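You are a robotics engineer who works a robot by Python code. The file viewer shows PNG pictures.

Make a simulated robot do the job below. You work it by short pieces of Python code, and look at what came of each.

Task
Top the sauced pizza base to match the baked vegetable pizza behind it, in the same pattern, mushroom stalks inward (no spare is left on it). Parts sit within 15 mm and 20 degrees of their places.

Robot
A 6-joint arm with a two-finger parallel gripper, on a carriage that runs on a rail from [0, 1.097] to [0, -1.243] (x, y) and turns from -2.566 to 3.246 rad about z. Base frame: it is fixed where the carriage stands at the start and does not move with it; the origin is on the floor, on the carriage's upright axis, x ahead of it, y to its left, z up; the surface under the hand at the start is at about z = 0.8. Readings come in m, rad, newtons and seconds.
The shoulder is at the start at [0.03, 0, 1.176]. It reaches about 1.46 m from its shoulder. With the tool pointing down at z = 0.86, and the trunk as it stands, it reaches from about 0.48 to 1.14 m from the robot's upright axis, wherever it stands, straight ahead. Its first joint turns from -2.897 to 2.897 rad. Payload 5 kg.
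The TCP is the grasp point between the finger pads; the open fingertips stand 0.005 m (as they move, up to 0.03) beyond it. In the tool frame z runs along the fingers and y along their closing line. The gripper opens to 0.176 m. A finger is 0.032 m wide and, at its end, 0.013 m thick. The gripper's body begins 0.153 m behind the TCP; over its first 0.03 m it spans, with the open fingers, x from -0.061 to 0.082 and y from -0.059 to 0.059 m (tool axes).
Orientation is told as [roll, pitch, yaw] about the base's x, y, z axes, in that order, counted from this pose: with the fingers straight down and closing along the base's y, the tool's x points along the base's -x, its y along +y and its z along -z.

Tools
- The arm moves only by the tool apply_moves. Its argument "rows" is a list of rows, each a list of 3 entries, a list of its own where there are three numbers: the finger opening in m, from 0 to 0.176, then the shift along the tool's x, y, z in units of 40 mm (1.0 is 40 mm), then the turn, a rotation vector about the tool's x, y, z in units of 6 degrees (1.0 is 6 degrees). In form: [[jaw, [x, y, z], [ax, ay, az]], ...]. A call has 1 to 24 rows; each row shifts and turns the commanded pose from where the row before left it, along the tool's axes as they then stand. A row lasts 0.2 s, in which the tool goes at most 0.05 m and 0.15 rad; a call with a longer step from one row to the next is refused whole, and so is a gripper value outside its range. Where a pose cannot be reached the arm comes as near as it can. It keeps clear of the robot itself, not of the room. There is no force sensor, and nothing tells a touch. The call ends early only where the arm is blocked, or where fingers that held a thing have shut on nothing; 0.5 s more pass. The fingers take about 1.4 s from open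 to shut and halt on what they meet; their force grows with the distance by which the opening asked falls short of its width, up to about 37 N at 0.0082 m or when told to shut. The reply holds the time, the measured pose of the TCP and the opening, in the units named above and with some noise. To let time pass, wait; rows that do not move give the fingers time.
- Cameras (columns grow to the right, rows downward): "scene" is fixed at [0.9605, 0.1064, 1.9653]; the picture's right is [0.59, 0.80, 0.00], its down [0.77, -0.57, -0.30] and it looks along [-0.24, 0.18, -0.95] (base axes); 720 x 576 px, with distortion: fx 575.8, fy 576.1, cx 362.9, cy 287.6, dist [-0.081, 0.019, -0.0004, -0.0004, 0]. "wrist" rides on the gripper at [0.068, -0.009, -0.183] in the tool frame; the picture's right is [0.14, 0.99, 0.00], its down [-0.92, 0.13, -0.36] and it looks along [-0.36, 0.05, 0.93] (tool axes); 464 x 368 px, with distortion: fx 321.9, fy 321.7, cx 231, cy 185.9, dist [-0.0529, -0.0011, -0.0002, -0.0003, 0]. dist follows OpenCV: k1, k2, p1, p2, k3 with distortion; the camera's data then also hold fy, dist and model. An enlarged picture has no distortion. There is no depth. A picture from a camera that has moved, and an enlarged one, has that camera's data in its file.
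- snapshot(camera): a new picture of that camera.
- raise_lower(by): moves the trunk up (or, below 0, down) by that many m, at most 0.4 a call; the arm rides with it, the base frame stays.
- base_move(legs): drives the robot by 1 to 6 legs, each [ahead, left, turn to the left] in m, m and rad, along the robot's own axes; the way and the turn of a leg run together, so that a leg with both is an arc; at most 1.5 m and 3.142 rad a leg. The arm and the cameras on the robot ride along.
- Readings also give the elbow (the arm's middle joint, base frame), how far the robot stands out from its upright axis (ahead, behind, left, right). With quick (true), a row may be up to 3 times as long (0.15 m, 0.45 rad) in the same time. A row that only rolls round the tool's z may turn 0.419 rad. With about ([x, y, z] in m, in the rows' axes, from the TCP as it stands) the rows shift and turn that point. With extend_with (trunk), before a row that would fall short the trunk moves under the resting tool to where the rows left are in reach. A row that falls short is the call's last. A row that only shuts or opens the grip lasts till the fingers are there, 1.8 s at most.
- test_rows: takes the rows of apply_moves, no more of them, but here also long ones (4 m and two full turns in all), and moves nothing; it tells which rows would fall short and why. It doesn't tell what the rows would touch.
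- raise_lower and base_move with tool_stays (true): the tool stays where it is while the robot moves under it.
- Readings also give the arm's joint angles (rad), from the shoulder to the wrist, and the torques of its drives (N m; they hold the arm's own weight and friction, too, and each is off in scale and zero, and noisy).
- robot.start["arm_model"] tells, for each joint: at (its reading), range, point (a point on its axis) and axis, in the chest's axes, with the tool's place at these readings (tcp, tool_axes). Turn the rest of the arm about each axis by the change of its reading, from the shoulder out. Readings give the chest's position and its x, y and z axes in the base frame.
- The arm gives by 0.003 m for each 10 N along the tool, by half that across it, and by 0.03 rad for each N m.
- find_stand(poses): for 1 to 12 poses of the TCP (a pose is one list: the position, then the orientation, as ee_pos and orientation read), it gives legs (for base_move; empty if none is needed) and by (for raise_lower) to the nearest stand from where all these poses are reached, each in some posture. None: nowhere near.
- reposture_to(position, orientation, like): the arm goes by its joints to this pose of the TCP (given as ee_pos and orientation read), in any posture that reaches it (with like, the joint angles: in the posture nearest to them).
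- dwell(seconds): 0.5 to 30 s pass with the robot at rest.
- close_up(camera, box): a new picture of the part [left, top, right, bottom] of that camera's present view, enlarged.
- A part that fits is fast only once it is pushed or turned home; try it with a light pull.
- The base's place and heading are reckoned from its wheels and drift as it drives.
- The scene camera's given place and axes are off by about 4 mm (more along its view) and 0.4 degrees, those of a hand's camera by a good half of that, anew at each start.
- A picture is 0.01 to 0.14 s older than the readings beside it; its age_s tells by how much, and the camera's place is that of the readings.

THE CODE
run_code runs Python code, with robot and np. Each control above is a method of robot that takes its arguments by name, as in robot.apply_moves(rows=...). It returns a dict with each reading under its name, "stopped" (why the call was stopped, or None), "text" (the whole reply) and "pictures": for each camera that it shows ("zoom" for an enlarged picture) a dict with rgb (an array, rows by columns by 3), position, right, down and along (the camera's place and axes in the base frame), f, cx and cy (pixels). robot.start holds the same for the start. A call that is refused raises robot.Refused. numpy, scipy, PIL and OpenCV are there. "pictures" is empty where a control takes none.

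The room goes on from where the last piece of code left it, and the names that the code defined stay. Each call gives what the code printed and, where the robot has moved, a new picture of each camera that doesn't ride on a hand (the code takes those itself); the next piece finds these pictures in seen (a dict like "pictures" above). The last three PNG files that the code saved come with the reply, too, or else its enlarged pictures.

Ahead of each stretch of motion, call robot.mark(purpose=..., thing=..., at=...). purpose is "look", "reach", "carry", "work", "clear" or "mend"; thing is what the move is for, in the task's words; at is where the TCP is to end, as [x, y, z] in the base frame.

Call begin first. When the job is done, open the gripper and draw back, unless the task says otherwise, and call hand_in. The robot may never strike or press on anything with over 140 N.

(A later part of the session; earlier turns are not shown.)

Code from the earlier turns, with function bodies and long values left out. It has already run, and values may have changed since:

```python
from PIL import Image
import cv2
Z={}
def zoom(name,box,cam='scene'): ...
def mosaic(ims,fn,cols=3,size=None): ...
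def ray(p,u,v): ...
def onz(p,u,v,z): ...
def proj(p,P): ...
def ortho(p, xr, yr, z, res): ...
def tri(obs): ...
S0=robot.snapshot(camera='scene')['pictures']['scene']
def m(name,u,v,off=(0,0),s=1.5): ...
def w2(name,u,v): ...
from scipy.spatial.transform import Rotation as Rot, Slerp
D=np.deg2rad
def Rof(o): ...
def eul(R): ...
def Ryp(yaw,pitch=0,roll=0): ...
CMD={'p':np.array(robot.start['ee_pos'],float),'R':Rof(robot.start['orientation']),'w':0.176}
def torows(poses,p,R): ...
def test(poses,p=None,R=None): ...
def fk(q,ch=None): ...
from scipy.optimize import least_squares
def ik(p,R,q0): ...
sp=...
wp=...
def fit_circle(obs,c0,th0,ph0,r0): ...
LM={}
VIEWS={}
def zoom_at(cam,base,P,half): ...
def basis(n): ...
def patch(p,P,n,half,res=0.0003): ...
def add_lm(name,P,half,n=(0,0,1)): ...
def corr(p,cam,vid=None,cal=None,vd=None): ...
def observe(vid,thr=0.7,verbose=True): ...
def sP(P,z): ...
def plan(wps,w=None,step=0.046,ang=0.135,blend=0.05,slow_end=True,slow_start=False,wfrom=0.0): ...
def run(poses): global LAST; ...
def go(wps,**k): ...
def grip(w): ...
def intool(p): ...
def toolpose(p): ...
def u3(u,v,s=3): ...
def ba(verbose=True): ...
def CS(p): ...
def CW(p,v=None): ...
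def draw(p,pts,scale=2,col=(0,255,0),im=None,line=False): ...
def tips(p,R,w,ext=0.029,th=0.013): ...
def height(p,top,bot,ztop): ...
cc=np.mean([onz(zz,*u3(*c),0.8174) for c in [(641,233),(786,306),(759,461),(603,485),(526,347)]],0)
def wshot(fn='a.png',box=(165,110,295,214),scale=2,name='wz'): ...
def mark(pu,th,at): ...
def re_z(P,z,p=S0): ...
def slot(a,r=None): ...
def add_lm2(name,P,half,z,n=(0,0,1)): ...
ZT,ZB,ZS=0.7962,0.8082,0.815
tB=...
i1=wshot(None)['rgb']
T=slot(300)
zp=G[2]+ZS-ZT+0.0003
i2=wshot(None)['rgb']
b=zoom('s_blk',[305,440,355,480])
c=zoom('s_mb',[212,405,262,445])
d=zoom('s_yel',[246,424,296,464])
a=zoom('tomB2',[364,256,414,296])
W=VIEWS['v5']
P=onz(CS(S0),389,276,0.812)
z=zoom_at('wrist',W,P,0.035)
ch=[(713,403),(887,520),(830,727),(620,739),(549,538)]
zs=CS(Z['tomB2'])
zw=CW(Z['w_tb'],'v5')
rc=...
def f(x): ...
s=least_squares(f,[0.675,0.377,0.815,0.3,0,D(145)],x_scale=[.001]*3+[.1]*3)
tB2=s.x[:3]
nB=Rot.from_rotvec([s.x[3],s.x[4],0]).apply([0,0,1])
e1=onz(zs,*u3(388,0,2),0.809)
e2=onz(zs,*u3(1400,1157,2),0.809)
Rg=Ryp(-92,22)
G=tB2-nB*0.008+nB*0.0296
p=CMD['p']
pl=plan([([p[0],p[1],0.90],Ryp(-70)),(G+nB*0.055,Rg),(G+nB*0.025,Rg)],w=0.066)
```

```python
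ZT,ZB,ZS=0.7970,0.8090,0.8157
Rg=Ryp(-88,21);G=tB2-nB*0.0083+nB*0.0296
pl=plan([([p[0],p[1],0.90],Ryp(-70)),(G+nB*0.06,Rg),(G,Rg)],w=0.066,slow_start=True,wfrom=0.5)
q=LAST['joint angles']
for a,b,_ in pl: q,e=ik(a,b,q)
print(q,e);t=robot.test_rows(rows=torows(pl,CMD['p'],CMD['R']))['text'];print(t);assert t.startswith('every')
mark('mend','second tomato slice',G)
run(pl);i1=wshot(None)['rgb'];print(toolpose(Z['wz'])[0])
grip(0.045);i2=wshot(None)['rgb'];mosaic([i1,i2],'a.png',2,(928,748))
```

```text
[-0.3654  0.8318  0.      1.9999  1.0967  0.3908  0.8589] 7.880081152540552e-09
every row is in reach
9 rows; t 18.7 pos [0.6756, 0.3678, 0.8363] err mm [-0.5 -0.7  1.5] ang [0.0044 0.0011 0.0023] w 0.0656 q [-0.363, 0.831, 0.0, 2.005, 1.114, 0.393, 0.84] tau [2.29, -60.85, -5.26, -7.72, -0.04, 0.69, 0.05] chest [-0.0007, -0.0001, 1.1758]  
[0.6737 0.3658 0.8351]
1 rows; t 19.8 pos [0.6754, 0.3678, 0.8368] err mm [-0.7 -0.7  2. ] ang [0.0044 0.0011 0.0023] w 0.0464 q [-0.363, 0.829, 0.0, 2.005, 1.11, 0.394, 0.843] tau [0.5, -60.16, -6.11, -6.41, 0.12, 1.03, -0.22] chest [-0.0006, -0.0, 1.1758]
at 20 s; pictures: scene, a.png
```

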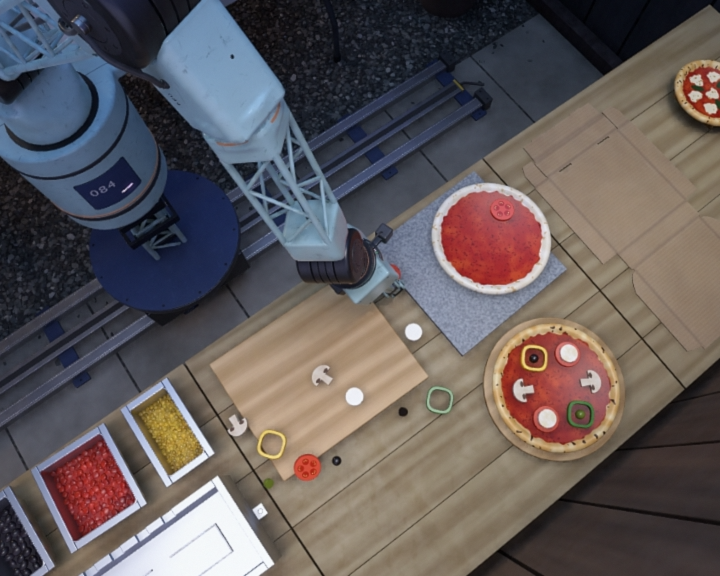

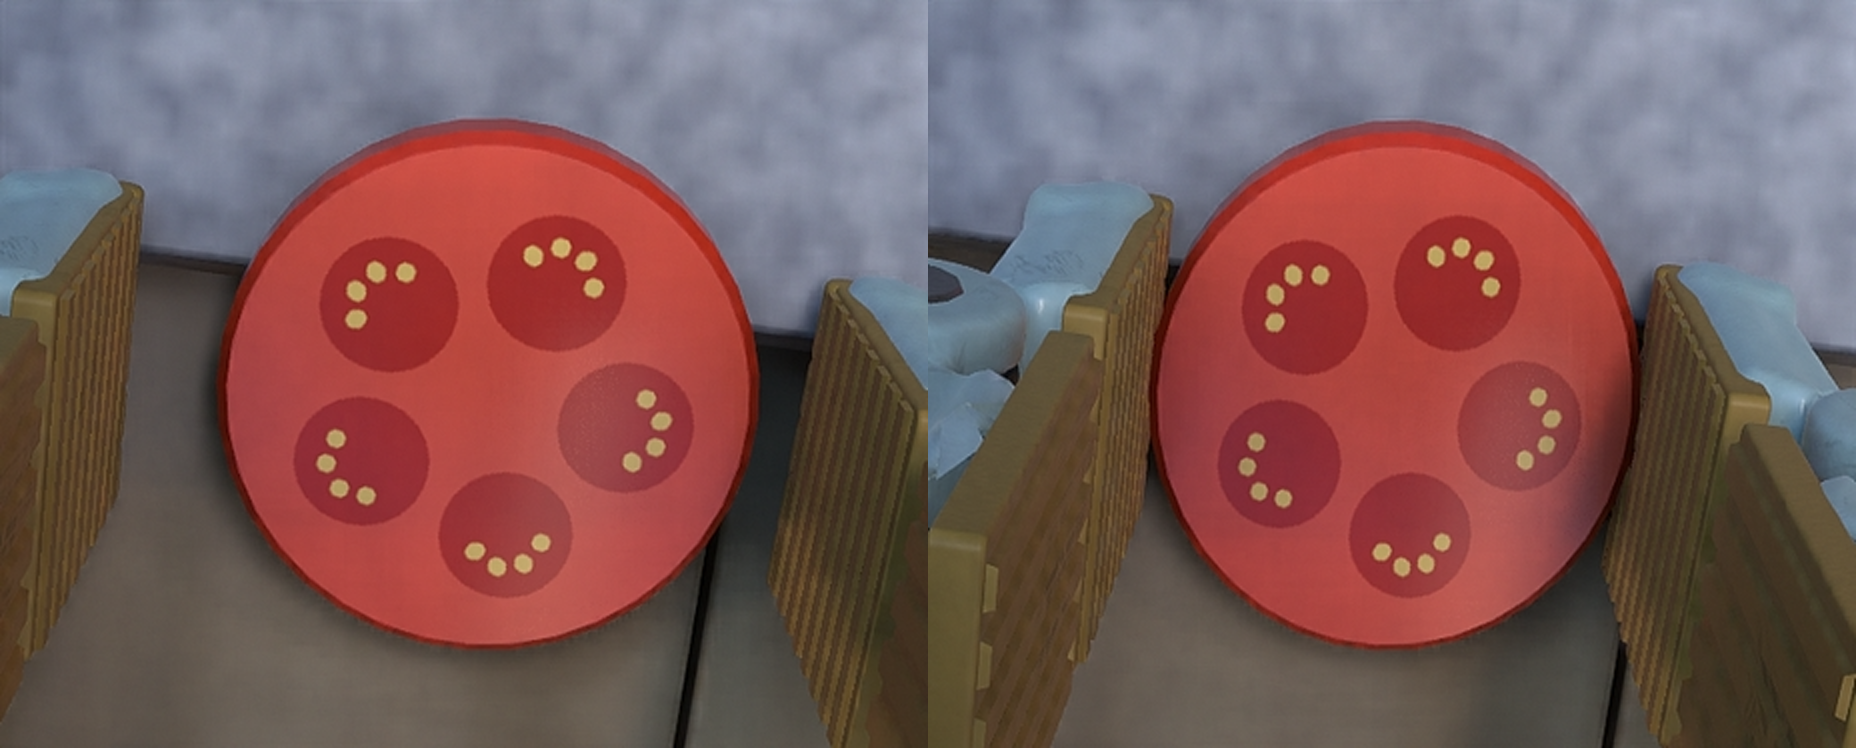

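```python
BC=np.array([0.7365,0.6068,ZS]);T=slot(300);zp=0.8478
mark('carry','second tomato slice',[*T,zp])
go([(G+np.array([0,0,0.06]),Rg),([*T,0.895],Ryp(-70)),([*T,zp],Ryp(-70))],slow_start=True,step=0.04)
i2=wshot(None)['rgb'];print(toolpose(Z['wz'])[0])
W=observe('v6',0.8)
# green olive geometry
def fit_dome(obs,x0):
    u=np.linspace(0,np.pi/2,20)[:,None];t=np.linspace(0,2*np.pi,72)[None,:]
    def pts(x):
        c=x[:3];th,ph,a,h=x[3:7];n=np.array([np.sin(th)*np.cos(ph),np.sin(th)*np.sin(ph),np.cos(th)]);e1=np.cross(n,[0.1,0.9,0.3]);e1/=np.linalg.norm(e1);e2=np.cross(n,e1)
        return c+(a*np.cos(u)*np.cos(t))[...,None]*e1+(a*np.cos(u)*np.sin(t))[...,None]*e2-(h*np.sin(u)*np.ones_like(t))[...,None]*n
    def f(x):
        P=pts(x);out=[]
        for j,(p,rim,sil) in enumerate(obs):
            uv=proj(p,P+(x[7:10] if j else 0)).astype(np.float32);sc=np.linalg.norm(x[:3]-p['position'])/p['f']*1000
            H=cv2.convexHull(uv.reshape(-1,2))
            out+=[cv2.pointPolygonTest(uv[0],(float(a),float(b)),True)*sc for a,b in rim]+[cv2.pointPolygonTest(H,(float(a),float(b)),True)*sc for a,b in sil]
        return np.r_[out,x[7:10]*500]
    sc=np.array([.001]*3+[.1,.1]+[.001]*5);x0=np.r_[x0,0,0,0]
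    s=least_squares(lambda y:f(x0+(y-1)*sc),np.ones(10),diff_step=0.02);x=x0+(s.x-1)*sc;return x,np.abs(s.fun).max(),pts(x)
x,e,OP=fit_dome([(CS(Z['s_j1b']),sp,[(408,400),(415,370),(440,343),(480,331),(415,435)]),(CW(Z['w_c'],'v0'),[u3(a,b,2) for a,b in wp],[u3(a,b,2) for a,b in [(308,385),(325,320),(380,272),(440,256),(505,268),(552,315),(582,370),(318,450)]])],[0.878,-0.062,0.809,D(48),D(26),0.0093,0.015])
print(x,np.rad2deg(x[3:5]),e,'zmin',OP[...,2].min());OL=x
mosaic([i2],'a.png',1,(928,748))
```

```text
9 rows; t 21.9 pos [0.7694, 0.5468, 0.8475] err mm [-2.1  0.6 -0.3] ang [ 0.0015  0.0016 -0.0023] w 0.0454 q [-0.635, 0.99, 0.0, 1.405, 0.003, 0.749, 1.855] tau [4.1, -76.46, -6.87, -15.66, -0.18, 0.62, -0.14] chest [-0.0006, -0.0, 1.1758]  
[0.7695 0.5454 0.848 ]
v6 [('b0', 0.97, [-0.3, -1.0]), ('b1', 0.96, [-0.3, -0.9]), ('g1', 0.98, [-0.2, -0.6]), ('g2', 0.95, [0.1, -0.2]), ('b8', 0.92, [-0.2, -0.9]), ('b9', 0.95, [0.2, -0.9])]
[ 0.875  -0.0606  0.8101  0.8798  0.4645  0.0096  0.0156 -0.0001  0.
 -0.    ] [50.4068 26.6134] 0.8666941729326222 zmin 0.7977613886723668
at 22 s; pictures: scene, a.png
```

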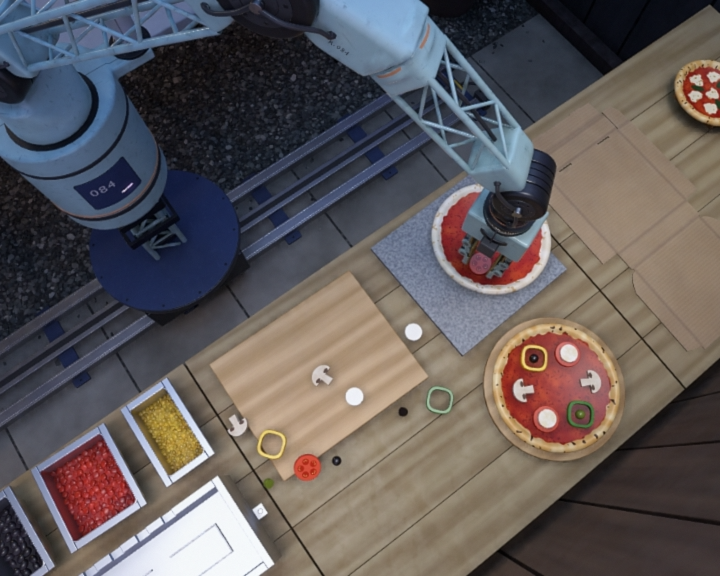

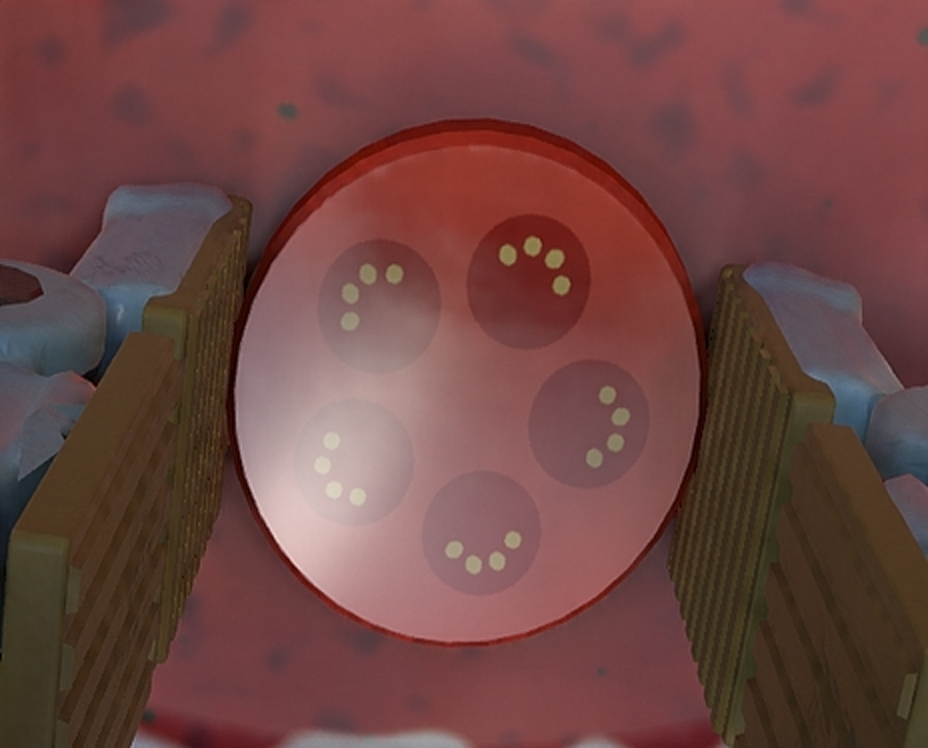

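```python
s=720/928
def tw(a,b): return tri([(CS(a[0]),a[1],a[2]),(CW(b[0],'v0'),b[1],b[2])])[0]
binc=tw(m('s_bins',521,305,s=s),w2('w_bins',1647-928,341));boxc=tw(m('s_bins',532,383,s=s),w2('w_bins',1575-928,572));print(binc,boxc)
zs=CS(Z['s_j1b']);be=[onz(zs,497,62,0.8075),onz(zs,692,362,0.8075)];print('board edge',be)
zs=CS(Z['s_blk']);be2=[onz(zs,185,252,0.8075),onz(zs,525,2,0.8075)];print('board far edge',be2)
OBST={'board':([0.612,-0.0365,0.79],[0.888,0.315,0.809]),'bin':([0.59,-0.22,0.79],[binc[0],binc[1],binc[2]]),'box':([boxc[0],-0.6,0.79],[1.02,boxc[1],boxc[2]]),'table':([0.5,-2,0.7],[1.3,2,ZT]),'yel':([0.785,-0.048,0.8],[0.85,0.015,0.819])}
def boxpts(lo,hi,n=9): return np.stack(np.meshgrid(*[np.linspace(a,b,n) for a,b in zip(lo,hi)]),-1).reshape(-1,3)
def handpts(w):
    d={}
    for sg in(-1,1):
        d[f'tip{sg}']=boxpts([-0.016,sg*w/2,-0.01],[0.016,sg*(w/2+0.013),0.030])
        d[f'kn{sg}']=boxpts([-0.018,sg*w/2,-0.153],[0.018,sg*(w/2+0.036),-0.003])
    d['body']=boxpts([-0.061,-0.062,-0.27],[0.061,0.062,-0.153]);d['cam']=boxpts([-0.095,-0.035,-0.24],[0.095,0.035,-0.17]);return d
def clear(p,R,w,obst=None):
    out={}
    for o,(lo,hi) in (obst or OBST).items():
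        best=(9,'')
        for k,P in handpts(w).items():
            Q=p+P@R.T;d=np.maximum(np.array(lo)-Q,Q-np.array(hi));sd=np.linalg.norm(np.maximum(d,0),axis=1)+np.minimum(d.max(1),0)
            best=min(best,(round(float(sd.min()),4),k))
        out[o]=best
    return out
OPf=OP.reshape(-1,3);nO=np.array([np.sin(OL[3])*np.cos(OL[4]),np.sin(OL[3])*np.sin(OL[4]),np.cos(OL[3])])
def olive_grasp(az,tilt,dtip=0.0055,gap=0.001):
    R=Ryp(az,-tilt);y=OPf@R[:,1];c1,c2=OPf[y.argmax()],OPf[y.argmin()];c=(c1+c2)/2
    dside=(c[2]-ZT-gap-dtip*np.cos(D(tilt)))/np.sin(D(tilt))
    p=c-R@np.array([0.016-dside,0,0.030-dtip]);return p,R,(c1-p)@R,(c2-p)@R
for az in(-4,3,10,18):
    for tilt in(40,45):
        p,R,c1,c2=olive_grasp(az,tilt);Rp=Ryp(-90,60);n2=Rp@R.T@nO
        print(az,tilt,p,'contacts',c1,c2,'resid',np.rad2deg(np.arccos(-n2[2])).round(1),clear(p,R,0.026))
p,R,_,_=olive_grasp(5,45);qa,_=ik(p,R,[0.07,0.98,0,2.2,0,-0.9,0]);print(qa)
for yaw in(-70,-90,-110):
    Rp=Ryp(yaw,60);pp=np.array([*slot(0),0.845])-Rp[:,2]*0.025*np.array([1,1,0])
    print(yaw,ik(pp,Rp,[-0.5,1.1,0,1.6,1.5,0.9,0.3]),ik(pp,Rp,[-0.5,1.1,0,1.6,-1.5,-0.9,3]))
```

```text
[ 0.7721 -0.1069  0.8633] [ 0.8141 -0.1176  0.8919]
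board edge [array([ 0.8359, -0.0353,  0.8075]), array([ 0.8846, -0.0355,  0.8075])]
board far edge [array([0.8883, 0.0425, 0.8075]), array([0.889 , 0.0992, 0.8075])]
-4 40 [ 0.8628 -0.0607  0.8313] contacts [0.008  0.0097 0.0246] [ 0.009  -0.0097  0.0244] resid 40.2 {'board': (-0.0017, 'tip1'), 'bin': (0.0285, 'kn-1'), 'box': (0.0072, 'kn-1'), 'table': (0.001, 'tip-1'), 'yel': (0.0025, 'tip1')}
-4 45 [ 0.8609 -0.0606  0.8305] contacts [0.0082 0.0097 0.0246] [ 0.0092 -0.0097  0.0244] resid 36.3 {'board': (-0.0017, 'tip1'), 'bin': (0.0202, 'kn-1'), 'box': (0.0074, 'kn-1'), 'table': (0.001, 'tip-1'), 'yel': (0.0005, 'tip1')}
3 40 [ 0.8626 -0.0618  0.8313] contacts [0.007  0.0097 0.0246] [ 0.0086 -0.0097  0.0244] resid 36.3 {'board': (-0.0015, 'tip1'), 'bin': (0.033, 'kn-1'), 'box': (0.0042, 'kn-1'), 'table': (0.001, 'tip-1'), 'yel': (0.002, 'tip1')}
3 45 [ 0.8608 -0.0619  0.8305] contacts [0.0073 0.0097 0.0247] [ 0.0088 -0.0097  0.0243] resid 32.1 {'board': (-0.0015, 'tip1'), 'bin': (0.0203, 'cam'), 'box': (0.0042, 'kn-1'), 'table': (0.001, 'tip-1'), 'yel': (0.0002, 'tip1')}
10 40 [ 0.8627 -0.0631  0.8313] contacts [0.0061 0.0096 0.0246] [ 0.0069 -0.0096  0.0244] resid 33.1 {'board': (-0.0019, 'tip1'), 'bin': (0.0366, 'kn-1'), 'box': (-0.003, 'kn-1'), 'table': (0.001, 'tip-1'), 'yel': (-0.0008, 'tip1')}
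10 45 [ 0.861  -0.0634  0.8305] contacts [0.0065 0.0096 0.0246] [ 0.0073 -0.0096  0.0244] resid 28.6 {'board': (-0.0019, 'tip1'), 'bin': (0.0203, 'cam'), 'box': (-0.003, 'kn-1'), 'table': (0.001, 'tip-1'), 'yel': (-0.0012, 'tip1')}
18 40 [ 0.863  -0.0646  0.8313] contacts [0.005  0.0096 0.0246] [ 0.0054 -0.0096  0.0244] resid 30.6 {'board': (-0.0017, 'tip1'), 'bin': (0.0372, 'cam'), 'box': (-0.0096, 'kn-1'), 'table': (0.001, 'tip-1'), 'yel': (-0.0018, 'tip1')}
18 45 [ 0.8616 -0.065   0.8305] contacts [0.0056 0.0096 0.0246] [ 0.0059 -0.0096  0.0244] resid 25.7 {'board': (-0.0019, 'tip1'), 'bin': (0.0203, 'cam'), 'box': (-0.0106, 'kn-1'), 'table': (0.001, 'tip-1'), 'yel': (-0.0033, 'tip1')}
[ 0.1386  0.9173  0.      2.1949 -0.2325 -0.7569  0.0095]
-70 (array([-0.3428,  1.2077,  0.    ,  1.3015,  1.2375,  1.159 ,  0.7009]), np.float64(5.311292030075463e-08)) (array([-0.3429,  1.2077,  0.    ,  1.3017, -1.9039, -1.1591,  3.8423]), np.float64(8.230573881612311e-08))
-90 (array([-0.3645,  1.1098,  0.    ,  1.6194,  1.6724,  0.9497,  0.4786]), np.float64(6.4151656681420666e-09)) (array([-0.3646,  1.1097,  0.    ,  1.6195, -1.469 , -0.9498,  3.62  ]), np.float64(3.9894774316165664e-08))
-110 (array([-0.4392,  1.0531,  0.    ,  1.8508,  2.2362,  0.8885,  0.2155]), np.float64(5.935977791423027e-08)) (array([-0.4393,  1.0531,  0.    ,  1.8508, -0.9052, -0.8886,  3.3571]), np.float64(3.0460768505686646e-08))
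at 22 s; pictures: none, as the robot has not moved
```

```python
def jplan(qs,w=None,wfrom=0.0,step=0.046,ang=0.135,blend=0.4,slow_start=True,slow_end=True,endpose=None):
    qs=np.array(qs);N=len(qs);t=np.linspace(0,N-1,120*(N-1)+1)
    pos=lambda t:np.array([np.interp(t,np.arange(N),qs[:,k]) for k in range(7)]).T
    Qj=pos(t);L=[np.linalg.norm(fk(qs[i+1])[0]-fk(qs[i])[0]) for i in range(N-1)]
    for i in range(1,N-1):
        ta,tb=i-min(.5,0.06/L[i-1]),i+min(.5,0.06/L[i]);A,B=pos(ta),pos(tb);k=(t>=ta)&(t<=tb);u=np.interp(t[k],[ta,i,tb],[0,.5,1])[:,None];Qj[k]=(1-u)**2*A+2*u*(1-u)*qs[i]+u**2*B
    F=[fk(q) for q in Qj];X=np.array([f[0] for f in F]);Q=Rot.from_matrix(np.array([f[1] for f in F]))
    dl=np.linalg.norm(np.diff(X,axis=0),axis=1);da=(Q[:-1].inv()*Q[1:]).magnitude();s=np.cumsum(dl);lim=np.full_like(dl,step)
    if slow_end: lim=np.minimum(lim,0.008+0.8*(s[-1]-s))
    if slow_start: lim=np.minimum(lim,0.010+0.8*s)
    c=np.r_[0,np.cumsum(np.maximum(dl/lim,da/ang))];n=int(np.ceil(c[-1]));tt=np.interp(np.linspace(0,c[-1],n+1)[1:],c,t)
    w=CMD['w'] if w is None else w;out=[]
    for a in tt:
        p,R,_=fk(np.array([np.interp(a,t,Qj[:,k]) for k in range(7)]));out.append((p,Rot.from_matrix(R).as_matrix(),w if a>=wfrom else CMD['w']))
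    return out
OBST['board']=([0.612,-0.0357,0.79],[0.888,0.315,0.809]);OBST.pop('yel')
OBST['pizza']=([0.606,0.476,0.79],[0.867,0.737,0.826])
Gg,Rg,c1,c2=olive_grasp(4,47);print(Gg,c1,c2)
Hg=Gg+np.array([-0.004,-0.0015,0.024]);p=CMD['p']
q0,_=ik(p,CMD['R'],LAST['joint angles']);q1,_=ik(p+[0,0,0.065],CMD['R'],q0);q3,_=ik(Hg,Rg,qa);q2,_=ik(Hg+[-0.01,0.003,0.06],Rg,q3)
w_=CMD['w'];CMD['w']=0.062;pl=jplan([q0,q1,q2,q3],w=0.026,wfrom=1.0);CMD['w']=w_
for a,b,w in pl: print(a,np.rad2deg(eul(b)).round(1),w,min((v[0],k,v[1]) for k,v in clear(a,b,w).items()))
print(robot.test_rows(rows=torows(pl,CMD['p'],CMD['R']))['text'])
```

```text
[ 0.8595 -0.0622  0.8302] [0.0068 0.0097 0.0244] [ 0.0086 -0.0097  0.0246]
[0.7718 0.5464 0.8625] [  0.  -0. -70.] 0.062 (0.0065, 'pizza', 'tip-1')
[0.7745 0.543  0.8929] [  0.3   0.  -69.6] 0.062 (0.0367, 'pizza', 'tip-1')
[0.7984 0.5085 0.9   ] [  2.9  -0.  -65.7] 0.026 (0.0427, 'pizza', 'tip-1')
[0.8211 0.4718 0.892 ] [  5.6  -0.6 -61.7] 0.026 (0.0335, 'pizza', 'tip-1')
[0.8415 0.4337 0.8838] [  8.3  -1.8 -57.5] 0.026 (0.0341, 'pizza', 'tip1')
[0.8594 0.3942 0.8768] [ 10.8  -3.5 -53.3] 0.026 (0.0445, 'table', 'tip-1')
[0.8747 0.3533 0.871 ] [ 13.   -5.7 -49.1] 0.026 (0.0309, 'board', 'tip-1')
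[0.887  0.3114 0.8667] [ 15.   -8.5 -44.8] 0.026 (0.02, 'board', 'tip-1')
[0.8963 0.2685 0.8639] [ 16.5 -11.8 -40.5] 0.026 (0.0163, 'board', 'tip-1')
[0.9024 0.2249 0.8628] [ 17.6 -15.5 -36.2] 0.026 (0.0144, 'board', 'tip-1')
[0.9049 0.1811 0.8636] [ 18.1 -19.7 -31.7] 0.026 (0.0161, 'board', 'tip-1')
[0.9038 0.1372 0.8664] [ 17.8 -24.3 -27. ] 0.026 (0.0197, 'board', 'tip-1')
[0.8989 0.0938 0.8714] [ 16.7 -29.1 -22. ] 0.026 (0.0244, 'board', 'tip-1')
[0.8902 0.0514 0.8788] [ 14.5 -34.  -16.6] 0.026 (0.0316, 'board', 'tip-1')
[0.8778 0.0104 0.8887] [ 11.  -38.9 -10.4] 0.026 (0.0429, 'board', 'tip-1')
[ 0.862  -0.029   0.9003] [  5.9 -43.5  -3.1] 0.026 (0.0399, 'box', 'kn-1')
[ 0.8506 -0.0617  0.889 ] [  0.1 -47.    3.9] 0.026 (0.0051, 'box', 'kn-1')
[ 0.8541 -0.0632  0.8653] [  0. -47.   4.] 0.026 (0.0026, 'box', 'kn-1')
[ 0.8555 -0.0637  0.8542] [  0. -47.   4.] 0.026 (0.0021, 'box', 'kn-1')
every row is in reach
at 22 s; pictures: scene
```

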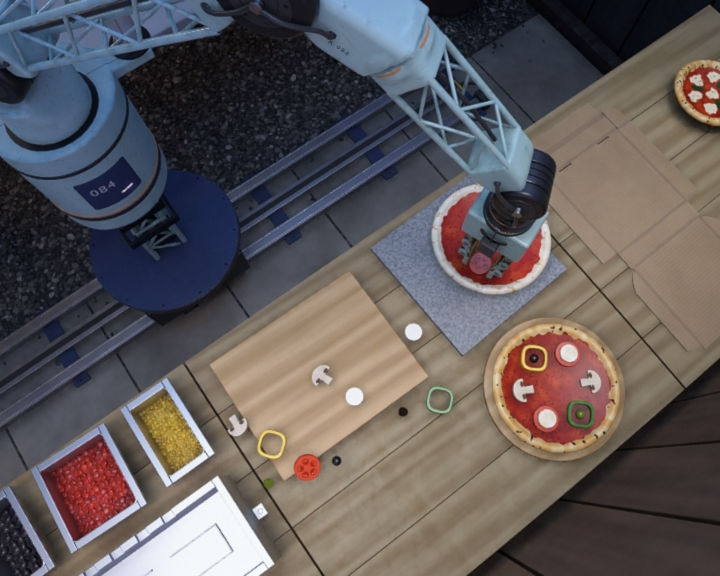

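```python
pt=CW(intool(VIEWS['v1']))
for uv in[(153,365),(772,440),(241,298),(688,355),(20,617),(880,703)]:
    o,d=ray(pt,uv[0]/2,uv[1]/2);P=o+d*(0.016-o[0])/d[0];print(P,'out',round(abs(P[1])-0.034,4))
qm=(q1+q2)/2;pm,Rm,_=fk(qm);Rm=Rot.from_matrix(Rm).as_matrix()
def lift_q(q,dz,dr=0):
    p,_,_=fk(q);u=np.r_[p[:2]/np.linalg.norm(p[:2]),0]
    mk=lambda x:q+np.array([0,x[0],0,x[1],0,-x[0]-x[1],0])
    return mk(least_squares(lambda x:fk(mk(x))[0]-p-[0,0,dz]-dr*u,[0,0]).x)
qm=lift_q(qm,0.06,-0.03)
w_=CMD['w'];CMD['w']=0.062;pl=jplan([q0,q1,qm,q2,q3],w=0.026,wfrom=1.0);CMD['w']=w_
print([round(a[2],3) for a,_,_ in pl]);t=robot.test_rows(rows=torows(pl,CMD['p'],CMD['R']))['text'];print(t);assert t.startswith('every')
o,d=ray(pt,153/2,365/2);assert abs((o+d*(0.016-o[0])/d[0])[1])-0.034<0.034
mark('clear','second tomato slice',CMD['p']+[0,0,0.05]);grip(0.062)
mark('reach','green olive',Gg);run(pl)
for k in('b5',):LM[k]['alive']=False
W=observe('v7',0.7)
Image.fromarray(cv2.resize(W['rgb'],None,fx=2,fy=2,interpolation=cv2.INTER_CUBIC)).save('a.png')
z=CW(wshot(None,box=(180,100,290,188)));print(toolpose(Z['wz'])[0]);im=None
for Q in tips(Gg,Rg,0.026,0.03): im=draw(z,Q,2,im=im,line=True)
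im=draw(z,OP[0],2,im=im,line=True,col=(255,0,0));im=draw(z,be,2,im=im,line=True,col=(255,0,0));Image.fromarray(im).save('b.png')
z=CS(zoom('s_g',[228,448,298,504]));im=None;tp,tR=toolpose(W)
for Q in tips(tp,tR,0.026,0.03): im=draw(z,Q,2,im=im,line=True)
Image.fromarray(im).save('c.png')
```

```text
[ 0.016  -0.0621 -0.0698] out 0.0281
[ 0.016   0.0624 -0.0687] out 0.0284
[ 0.016  -0.061  -0.0192] out 0.027
[ 0.016   0.0617 -0.0177] out 0.0277
[ 0.016  -0.0468 -0.1356] out 0.0128
[ 0.016   0.0439 -0.1355] out 0.0099
[np.float64(0.863), np.float64(0.896), np.float64(0.909), np.float64(0.908), np.float64(0.907), np.float64(0.908), np.float64(0.91), np.float64(0.913), np.float64(0.917), np.float64(0.916), np.float64(0.912), np.float64(0.906), np.float64(0.904), np.float64(0.904), np.float64(0.907), np.float64(0.892), np.float64(0.866), np.float64(0.854)]
every row is in reach
1 rows; t 22.5 pos [0.7695, 0.5469, 0.847] err mm [-2.   0.7 -0.8] ang [ 0.0022 -0.0003 -0.0023] w 0.0623 q [-0.635, 0.99, 0.0, 1.407, 0.002, 0.745, 1.857] tau [3.23, -75.0, -5.54, -14.27, -0.12, 0.48, -0.07] chest [-0.0005, 0.0002, 1.1757]  
18 rows; t 26.6 pos [0.8528, -0.0607, 0.8518] err mm [-2.7  3.  -2.4] ang [ 0.0044 -0.0044  0.0056] w 0.026 q [0.138, 0.894, 0.0, 2.234, -0.22, -0.81, 0.009] tau [4.48, -62.3, -7.06, -4.58, -0.24, -2.02, -0.19] chest [-0.0006, 0.0002, 1.1758]  
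v7 [('j1', 0.97, [2.4, 0.5])]
[ 0.8542 -0.0611  0.8513]
at 27 s; pictures: scene, a.png, b.png, c.png
```

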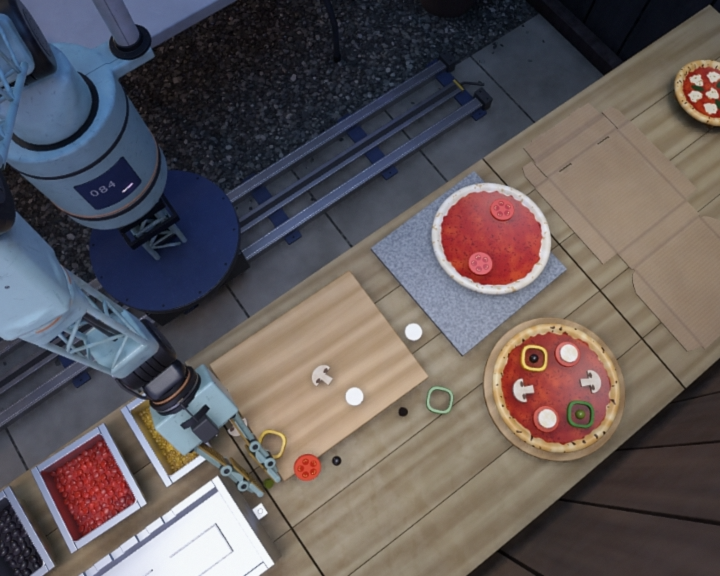

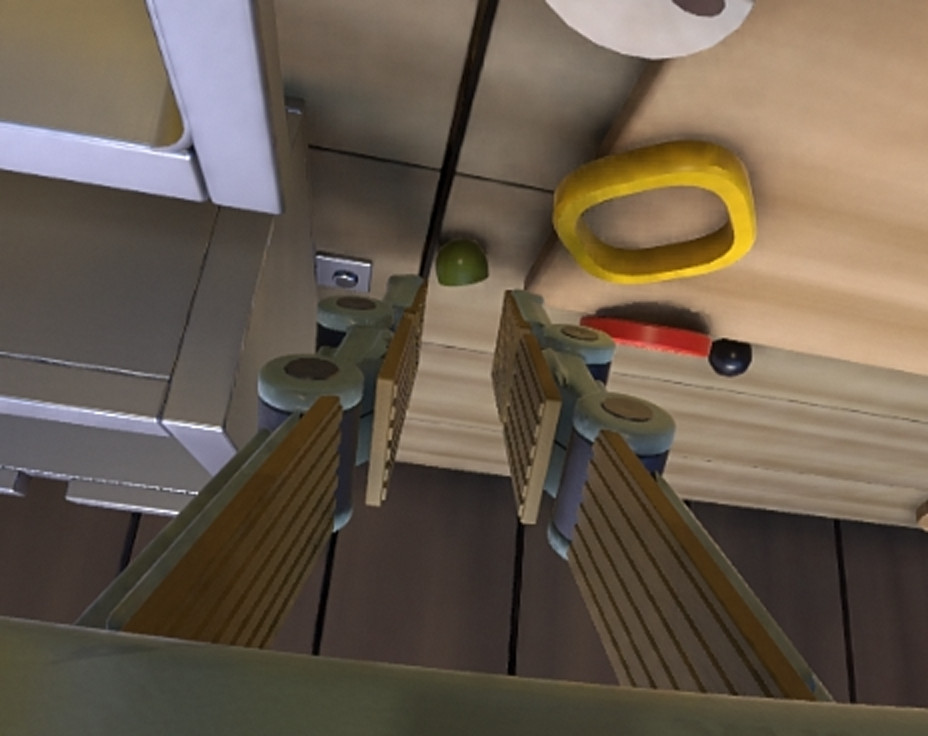

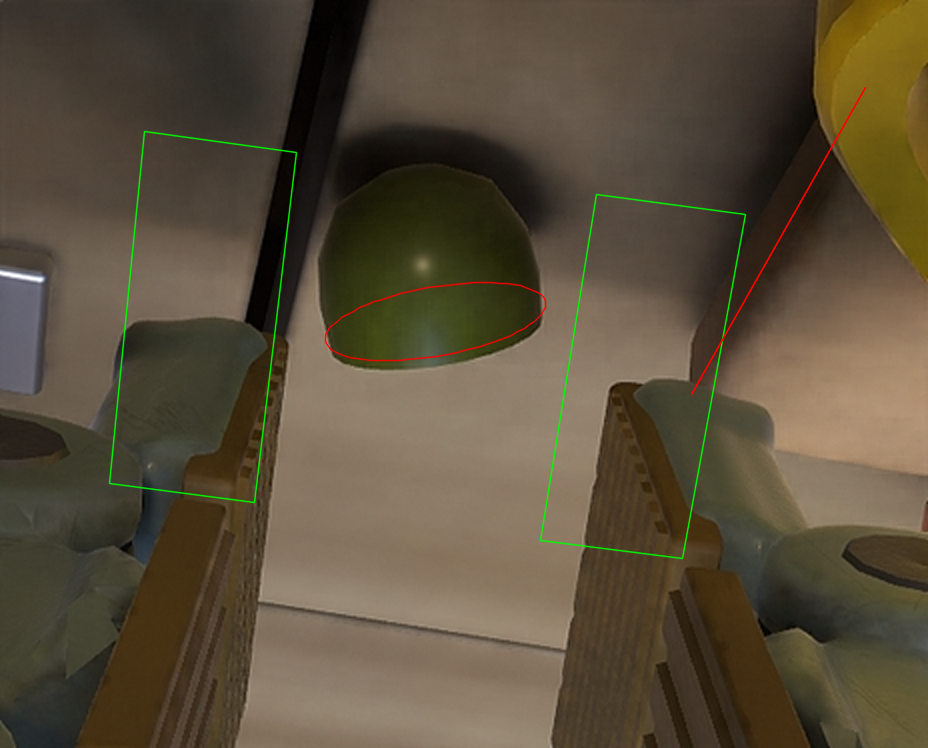

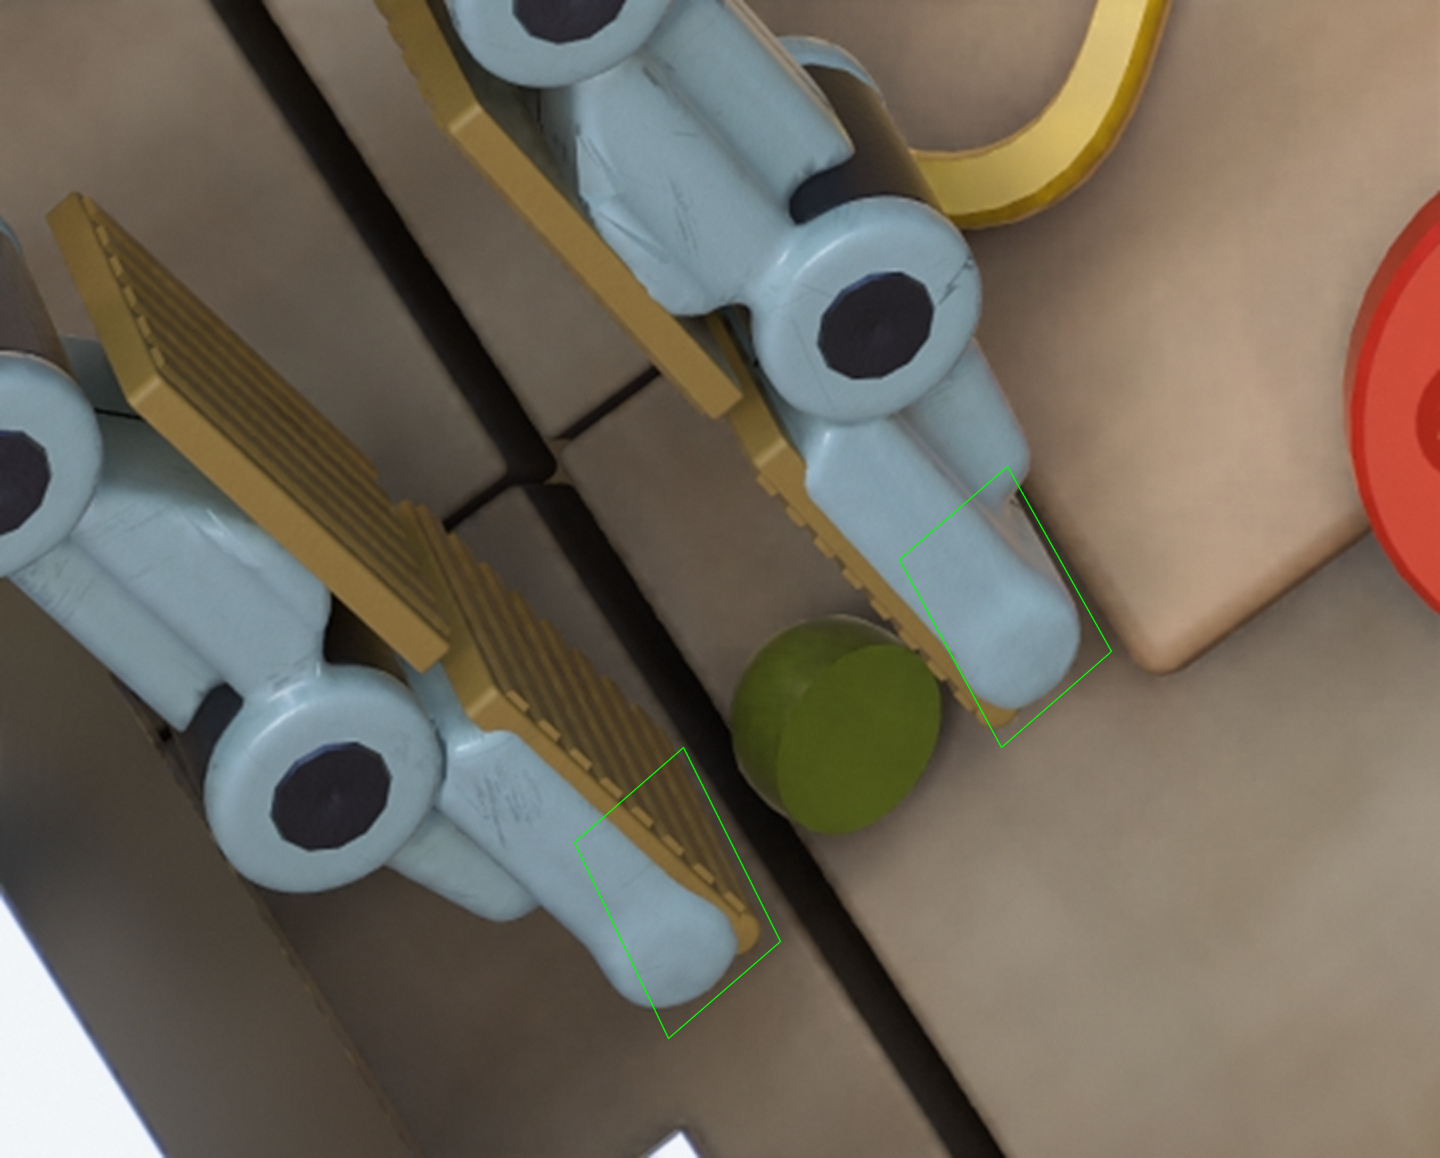

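```python
CMD['p']=np.array([0.8532,-0.0611,0.8512])
Gt=np.array([0.8600,-0.0642,0.8306]);mark('reach','green olive',Gt)
run([(np.array([0.8575,-0.0642,0.8455]),Rg,0.026),(np.array([0.8595,-0.0642,0.837]),Rg,0.026),(Gt,Rg,0.026)])
z=CW(wshot('a.png',box=(185,110,285,190),name='g_open'));print(toolpose(Z['g_open'])[0])
z=CS(zoom('s_g',[233,455,293,503]));Image.fromarray(z['rgb']).save('c.png')
```

```text
3 rows; t 27.5 pos [0.8603, -0.0643, 0.8321] err mm [ 0.3 -0.1  1.5] ang [ 0.0028 -0.0015  0.0031] w 0.026 q [0.141, 0.929, 0.0, 2.211, -0.22, -0.82, 0.005] tau [3.58, -64.46, -6.54, -2.1, -0.14, -2.25, 0.12] chest [-0.0001, 0.0002, 1.1757]  
[ 0.8603 -0.0646  0.8327]
at 27 s; pictures: scene, a.png, c.png
```

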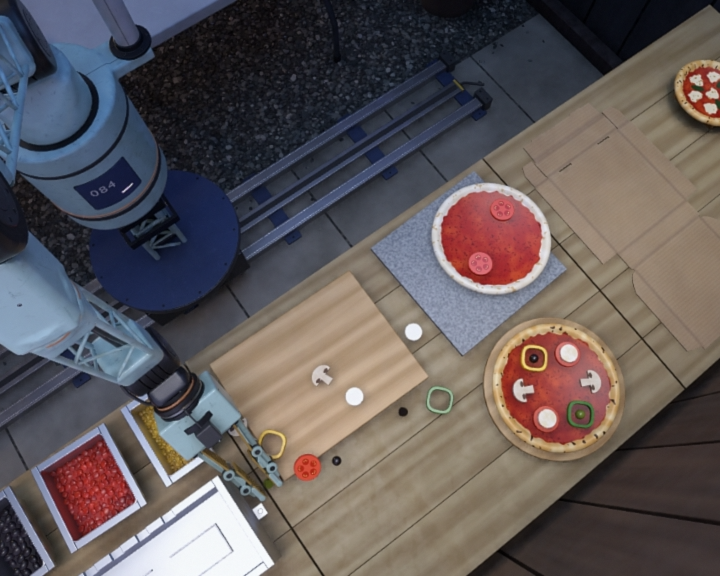

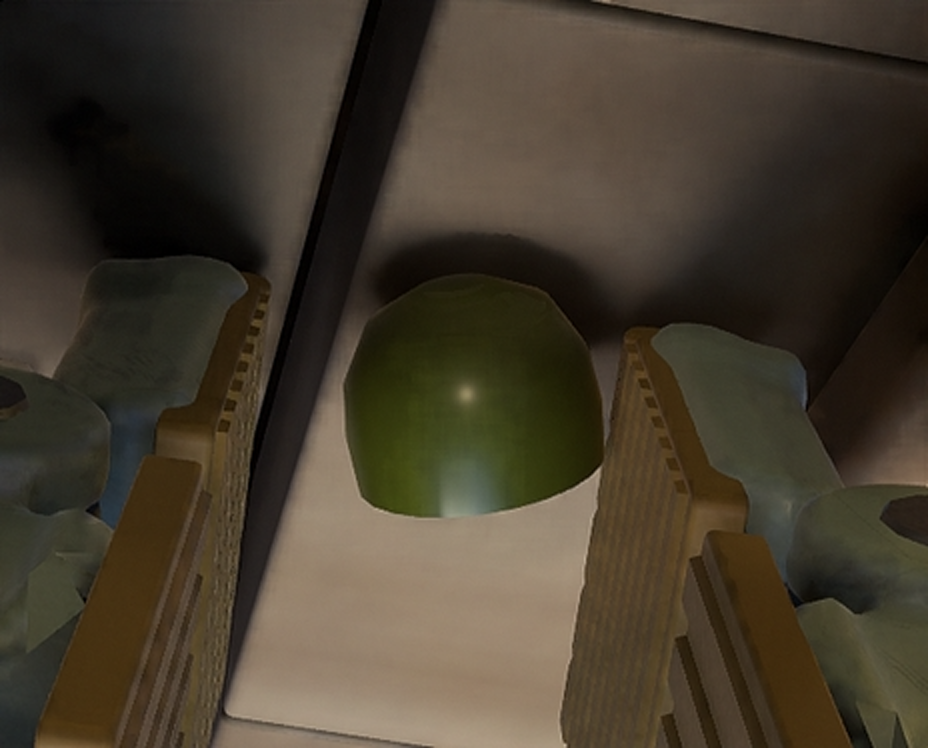

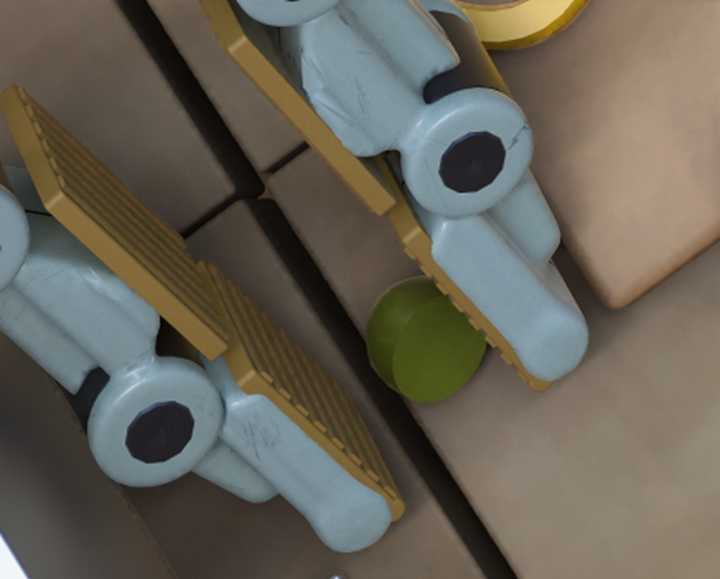

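```python
Gt2=Gt+np.array([0.0012,0.0007,-0.0012]);mark('reach','green olive',Gt2)
run([(Gt2,Rg,0.026),(Gt2,Rg,0.0135)])
z=CW(wshot('a.png',box=(185,110,285,190),name='g_shut'));print(toolpose(Z['g_shut'])[0])
z=CS(zoom('s_g2',[243,463,293,503]));Image.fromarray(z['rgb']).save('c.png')
```

```text
2 rows; t 28.1 pos [0.862, -0.0649, 0.8314] err mm [ 0.8 -1.4  2. ] ang [ 0.0015 -0.0016  0.0027] w 0.0197 q [0.14, 0.93, 0.0, 2.206, -0.216, -0.819, 0.003] tau [3.13, -62.37, -6.09, -1.14, -0.16, -1.63, 0.08] chest [-0.0005, 0.0002, 1.1758]  
[ 0.8612 -0.0642  0.8317]
at 28 s; pictures: scene, a.png, c.png
```

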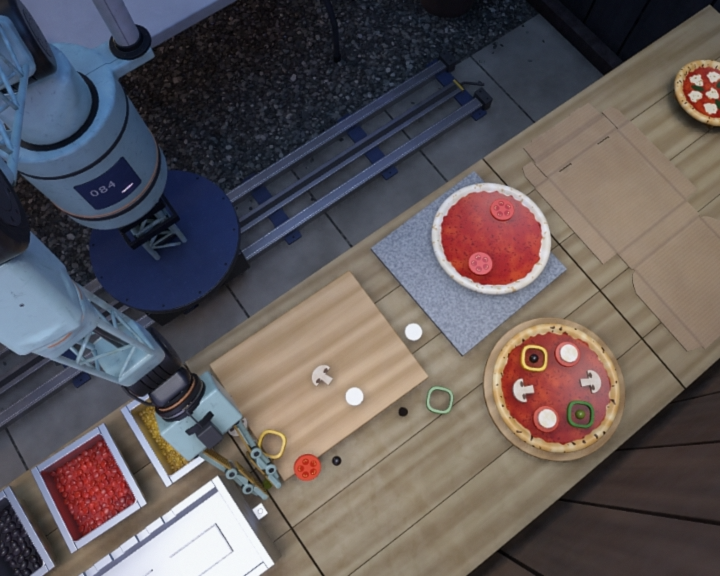

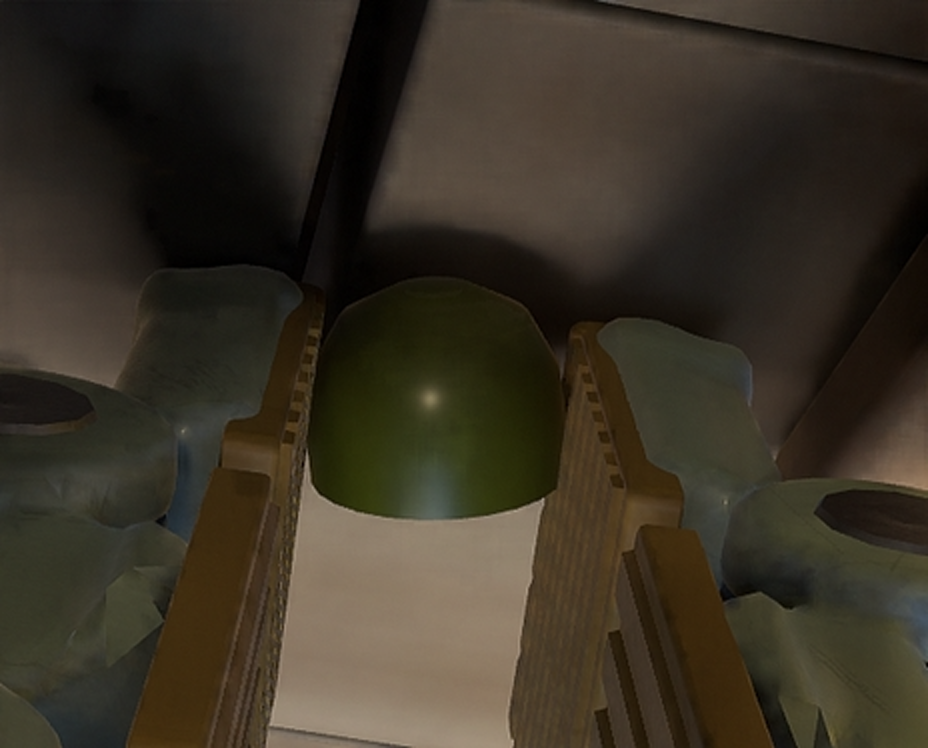

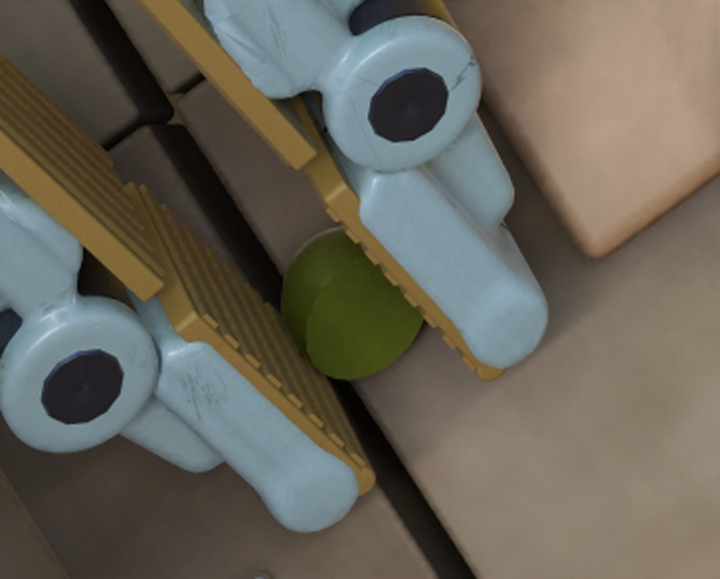

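```python
x,e,OP2=fit_dome([(CS(Z['s_g2']),[(306,340),(312,312),(328,288),(350,274),(370,268),(314,364),(330,377),(350,380),(380,372),(405,353),(422,328)],[(281,305),(288,270),(305,245),(335,229),(290,335)]),
 (CW(Z['g_shut']),[u3(a,b,2) for a,b in [(558,487),(520,507),(430,519),(360,510),(313,485)]],[u3(a,b,2) for a,b in [(309,440),(312,380),(330,330),(380,292),(432,276),(485,288),(530,315),(560,375),(565,440)]])],OL[:7]+np.array([0,-0.003,0,0,-0.15,0,0]))
print(x,np.rad2deg(x[3:5]),e,OP2[...,2].min())
tp,tR=toolpose(Z['g_shut']);OT=(OP2.reshape(-1,3)-tp)@tR;cT=(x[:3]-tp)@tR;nT=np.array([np.sin(x[3])*np.cos(x[4]),np.sin(x[3])*np.sin(x[4]),np.cos(x[3])])@tR;print(cT,nT)
def handpts(w):
    d={}
    for sg in(-1,1):
        d[f'tip{sg}']=boxpts([-0.016,sg*w/2,-0.01],[0.016,sg*(w/2+0.013),0.030])
        d[f'kn{sg}']=boxpts([-0.018,sg*w/2,-0.153],[0.018,sg*(w/2+0.030),-0.003])
    d['body']=boxpts([-0.061,-0.062,-0.27],[0.061,0.062,-0.153]);d['cam']=boxpts([-0.10,-0.035,-0.24],[0.10,0.035,-0.17]);return d
for pit in(55,60):
    Rp=Ryp(-95,pit);n2=Rp@nT;low=min((P@Rp.T)[:,2].min() for k,P in handpts(0.03).items() if k[:3]=='tip')
    z=ZS+0.001-low;Ow=OT@Rp.T;k=Ow[:,2].argmin()
    print(pit,'n',n2,np.rad2deg(np.arccos(-n2[2])),'tcp z',z,'drop',z+Ow[k,2]-ZS,'low pt',Ow[k],'face c',Rp@cT,{k:round(z+(P@Rp.T)[:,2].min(),3) for k,P in handpts(0.03).items()})
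# second housing on the tool's -x side, from the two scene views
print(proj(CS(S0),tp+tR@np.array([-0.09,0,-0.19])))
z=CS(zoom('s_h',[140,360,260,470]));im=None
for zz in(-0.17,-0.24): im=draw(z,[tp+tR@np.array([a,b,zz]) for a,b in((-0.10,-0.035),(-0.10,0.035),(0.1,0.035),(0.1,-0.035))],1.5,im=im,line=True)
im=draw(z,[tp+tR@np.array([a,b,-0.153]) for a,b in((-0.061,-0.059),(-0.061,0.059),(0.082,0.059),(0.082,-0.059))],1.5,im=im,line=True,col=(255,0,0))
Image.fromarray(im).save('a.png')
```

```text
[ 0.8753 -0.0635  0.8112  0.9421  0.2054  0.0097  0.0148  0.0002  0.0008
 -0.0002] [53.9774 11.7668] 0.8753247324466564 0.7995415591341638
[ 0.0054 -0.0003  0.0242] [-0.9765  0.1075  0.187 ]
55 n [ 0.0716 -0.4147 -0.9071] 24.88855704174323 tcp z 0.8470137257991552 drop 0.017727316066607823 low pt [ 0.0002  0.0315 -0.0136] face c [ 0.0017  0.0229 -0.0095] {'tip-1': np.float64(0.817), 'kn-1': np.float64(0.834), 'tip1': np.float64(0.817), 'kn1': np.float64(0.834), 'body': np.float64(0.885), 'cam': np.float64(0.863)}
60 n [ 0.0786 -0.3344 -0.9391] 20.092459378864287 tcp z 0.845556406460551 drop 0.019054305528866222 low pt [-0.0005  0.0324 -0.0108] face c [ 0.0017  0.0236 -0.0075] {'tip-1': np.float64(0.817), 'kn-1': np.float64(0.831), 'tip1': np.float64(0.817), 'kn1': np.float64(0.831), 'body': np.float64(0.869), 'cam': np.float64(0.844)}
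[211.1079 442.9609]
at 28 s; pictures: a.png
```

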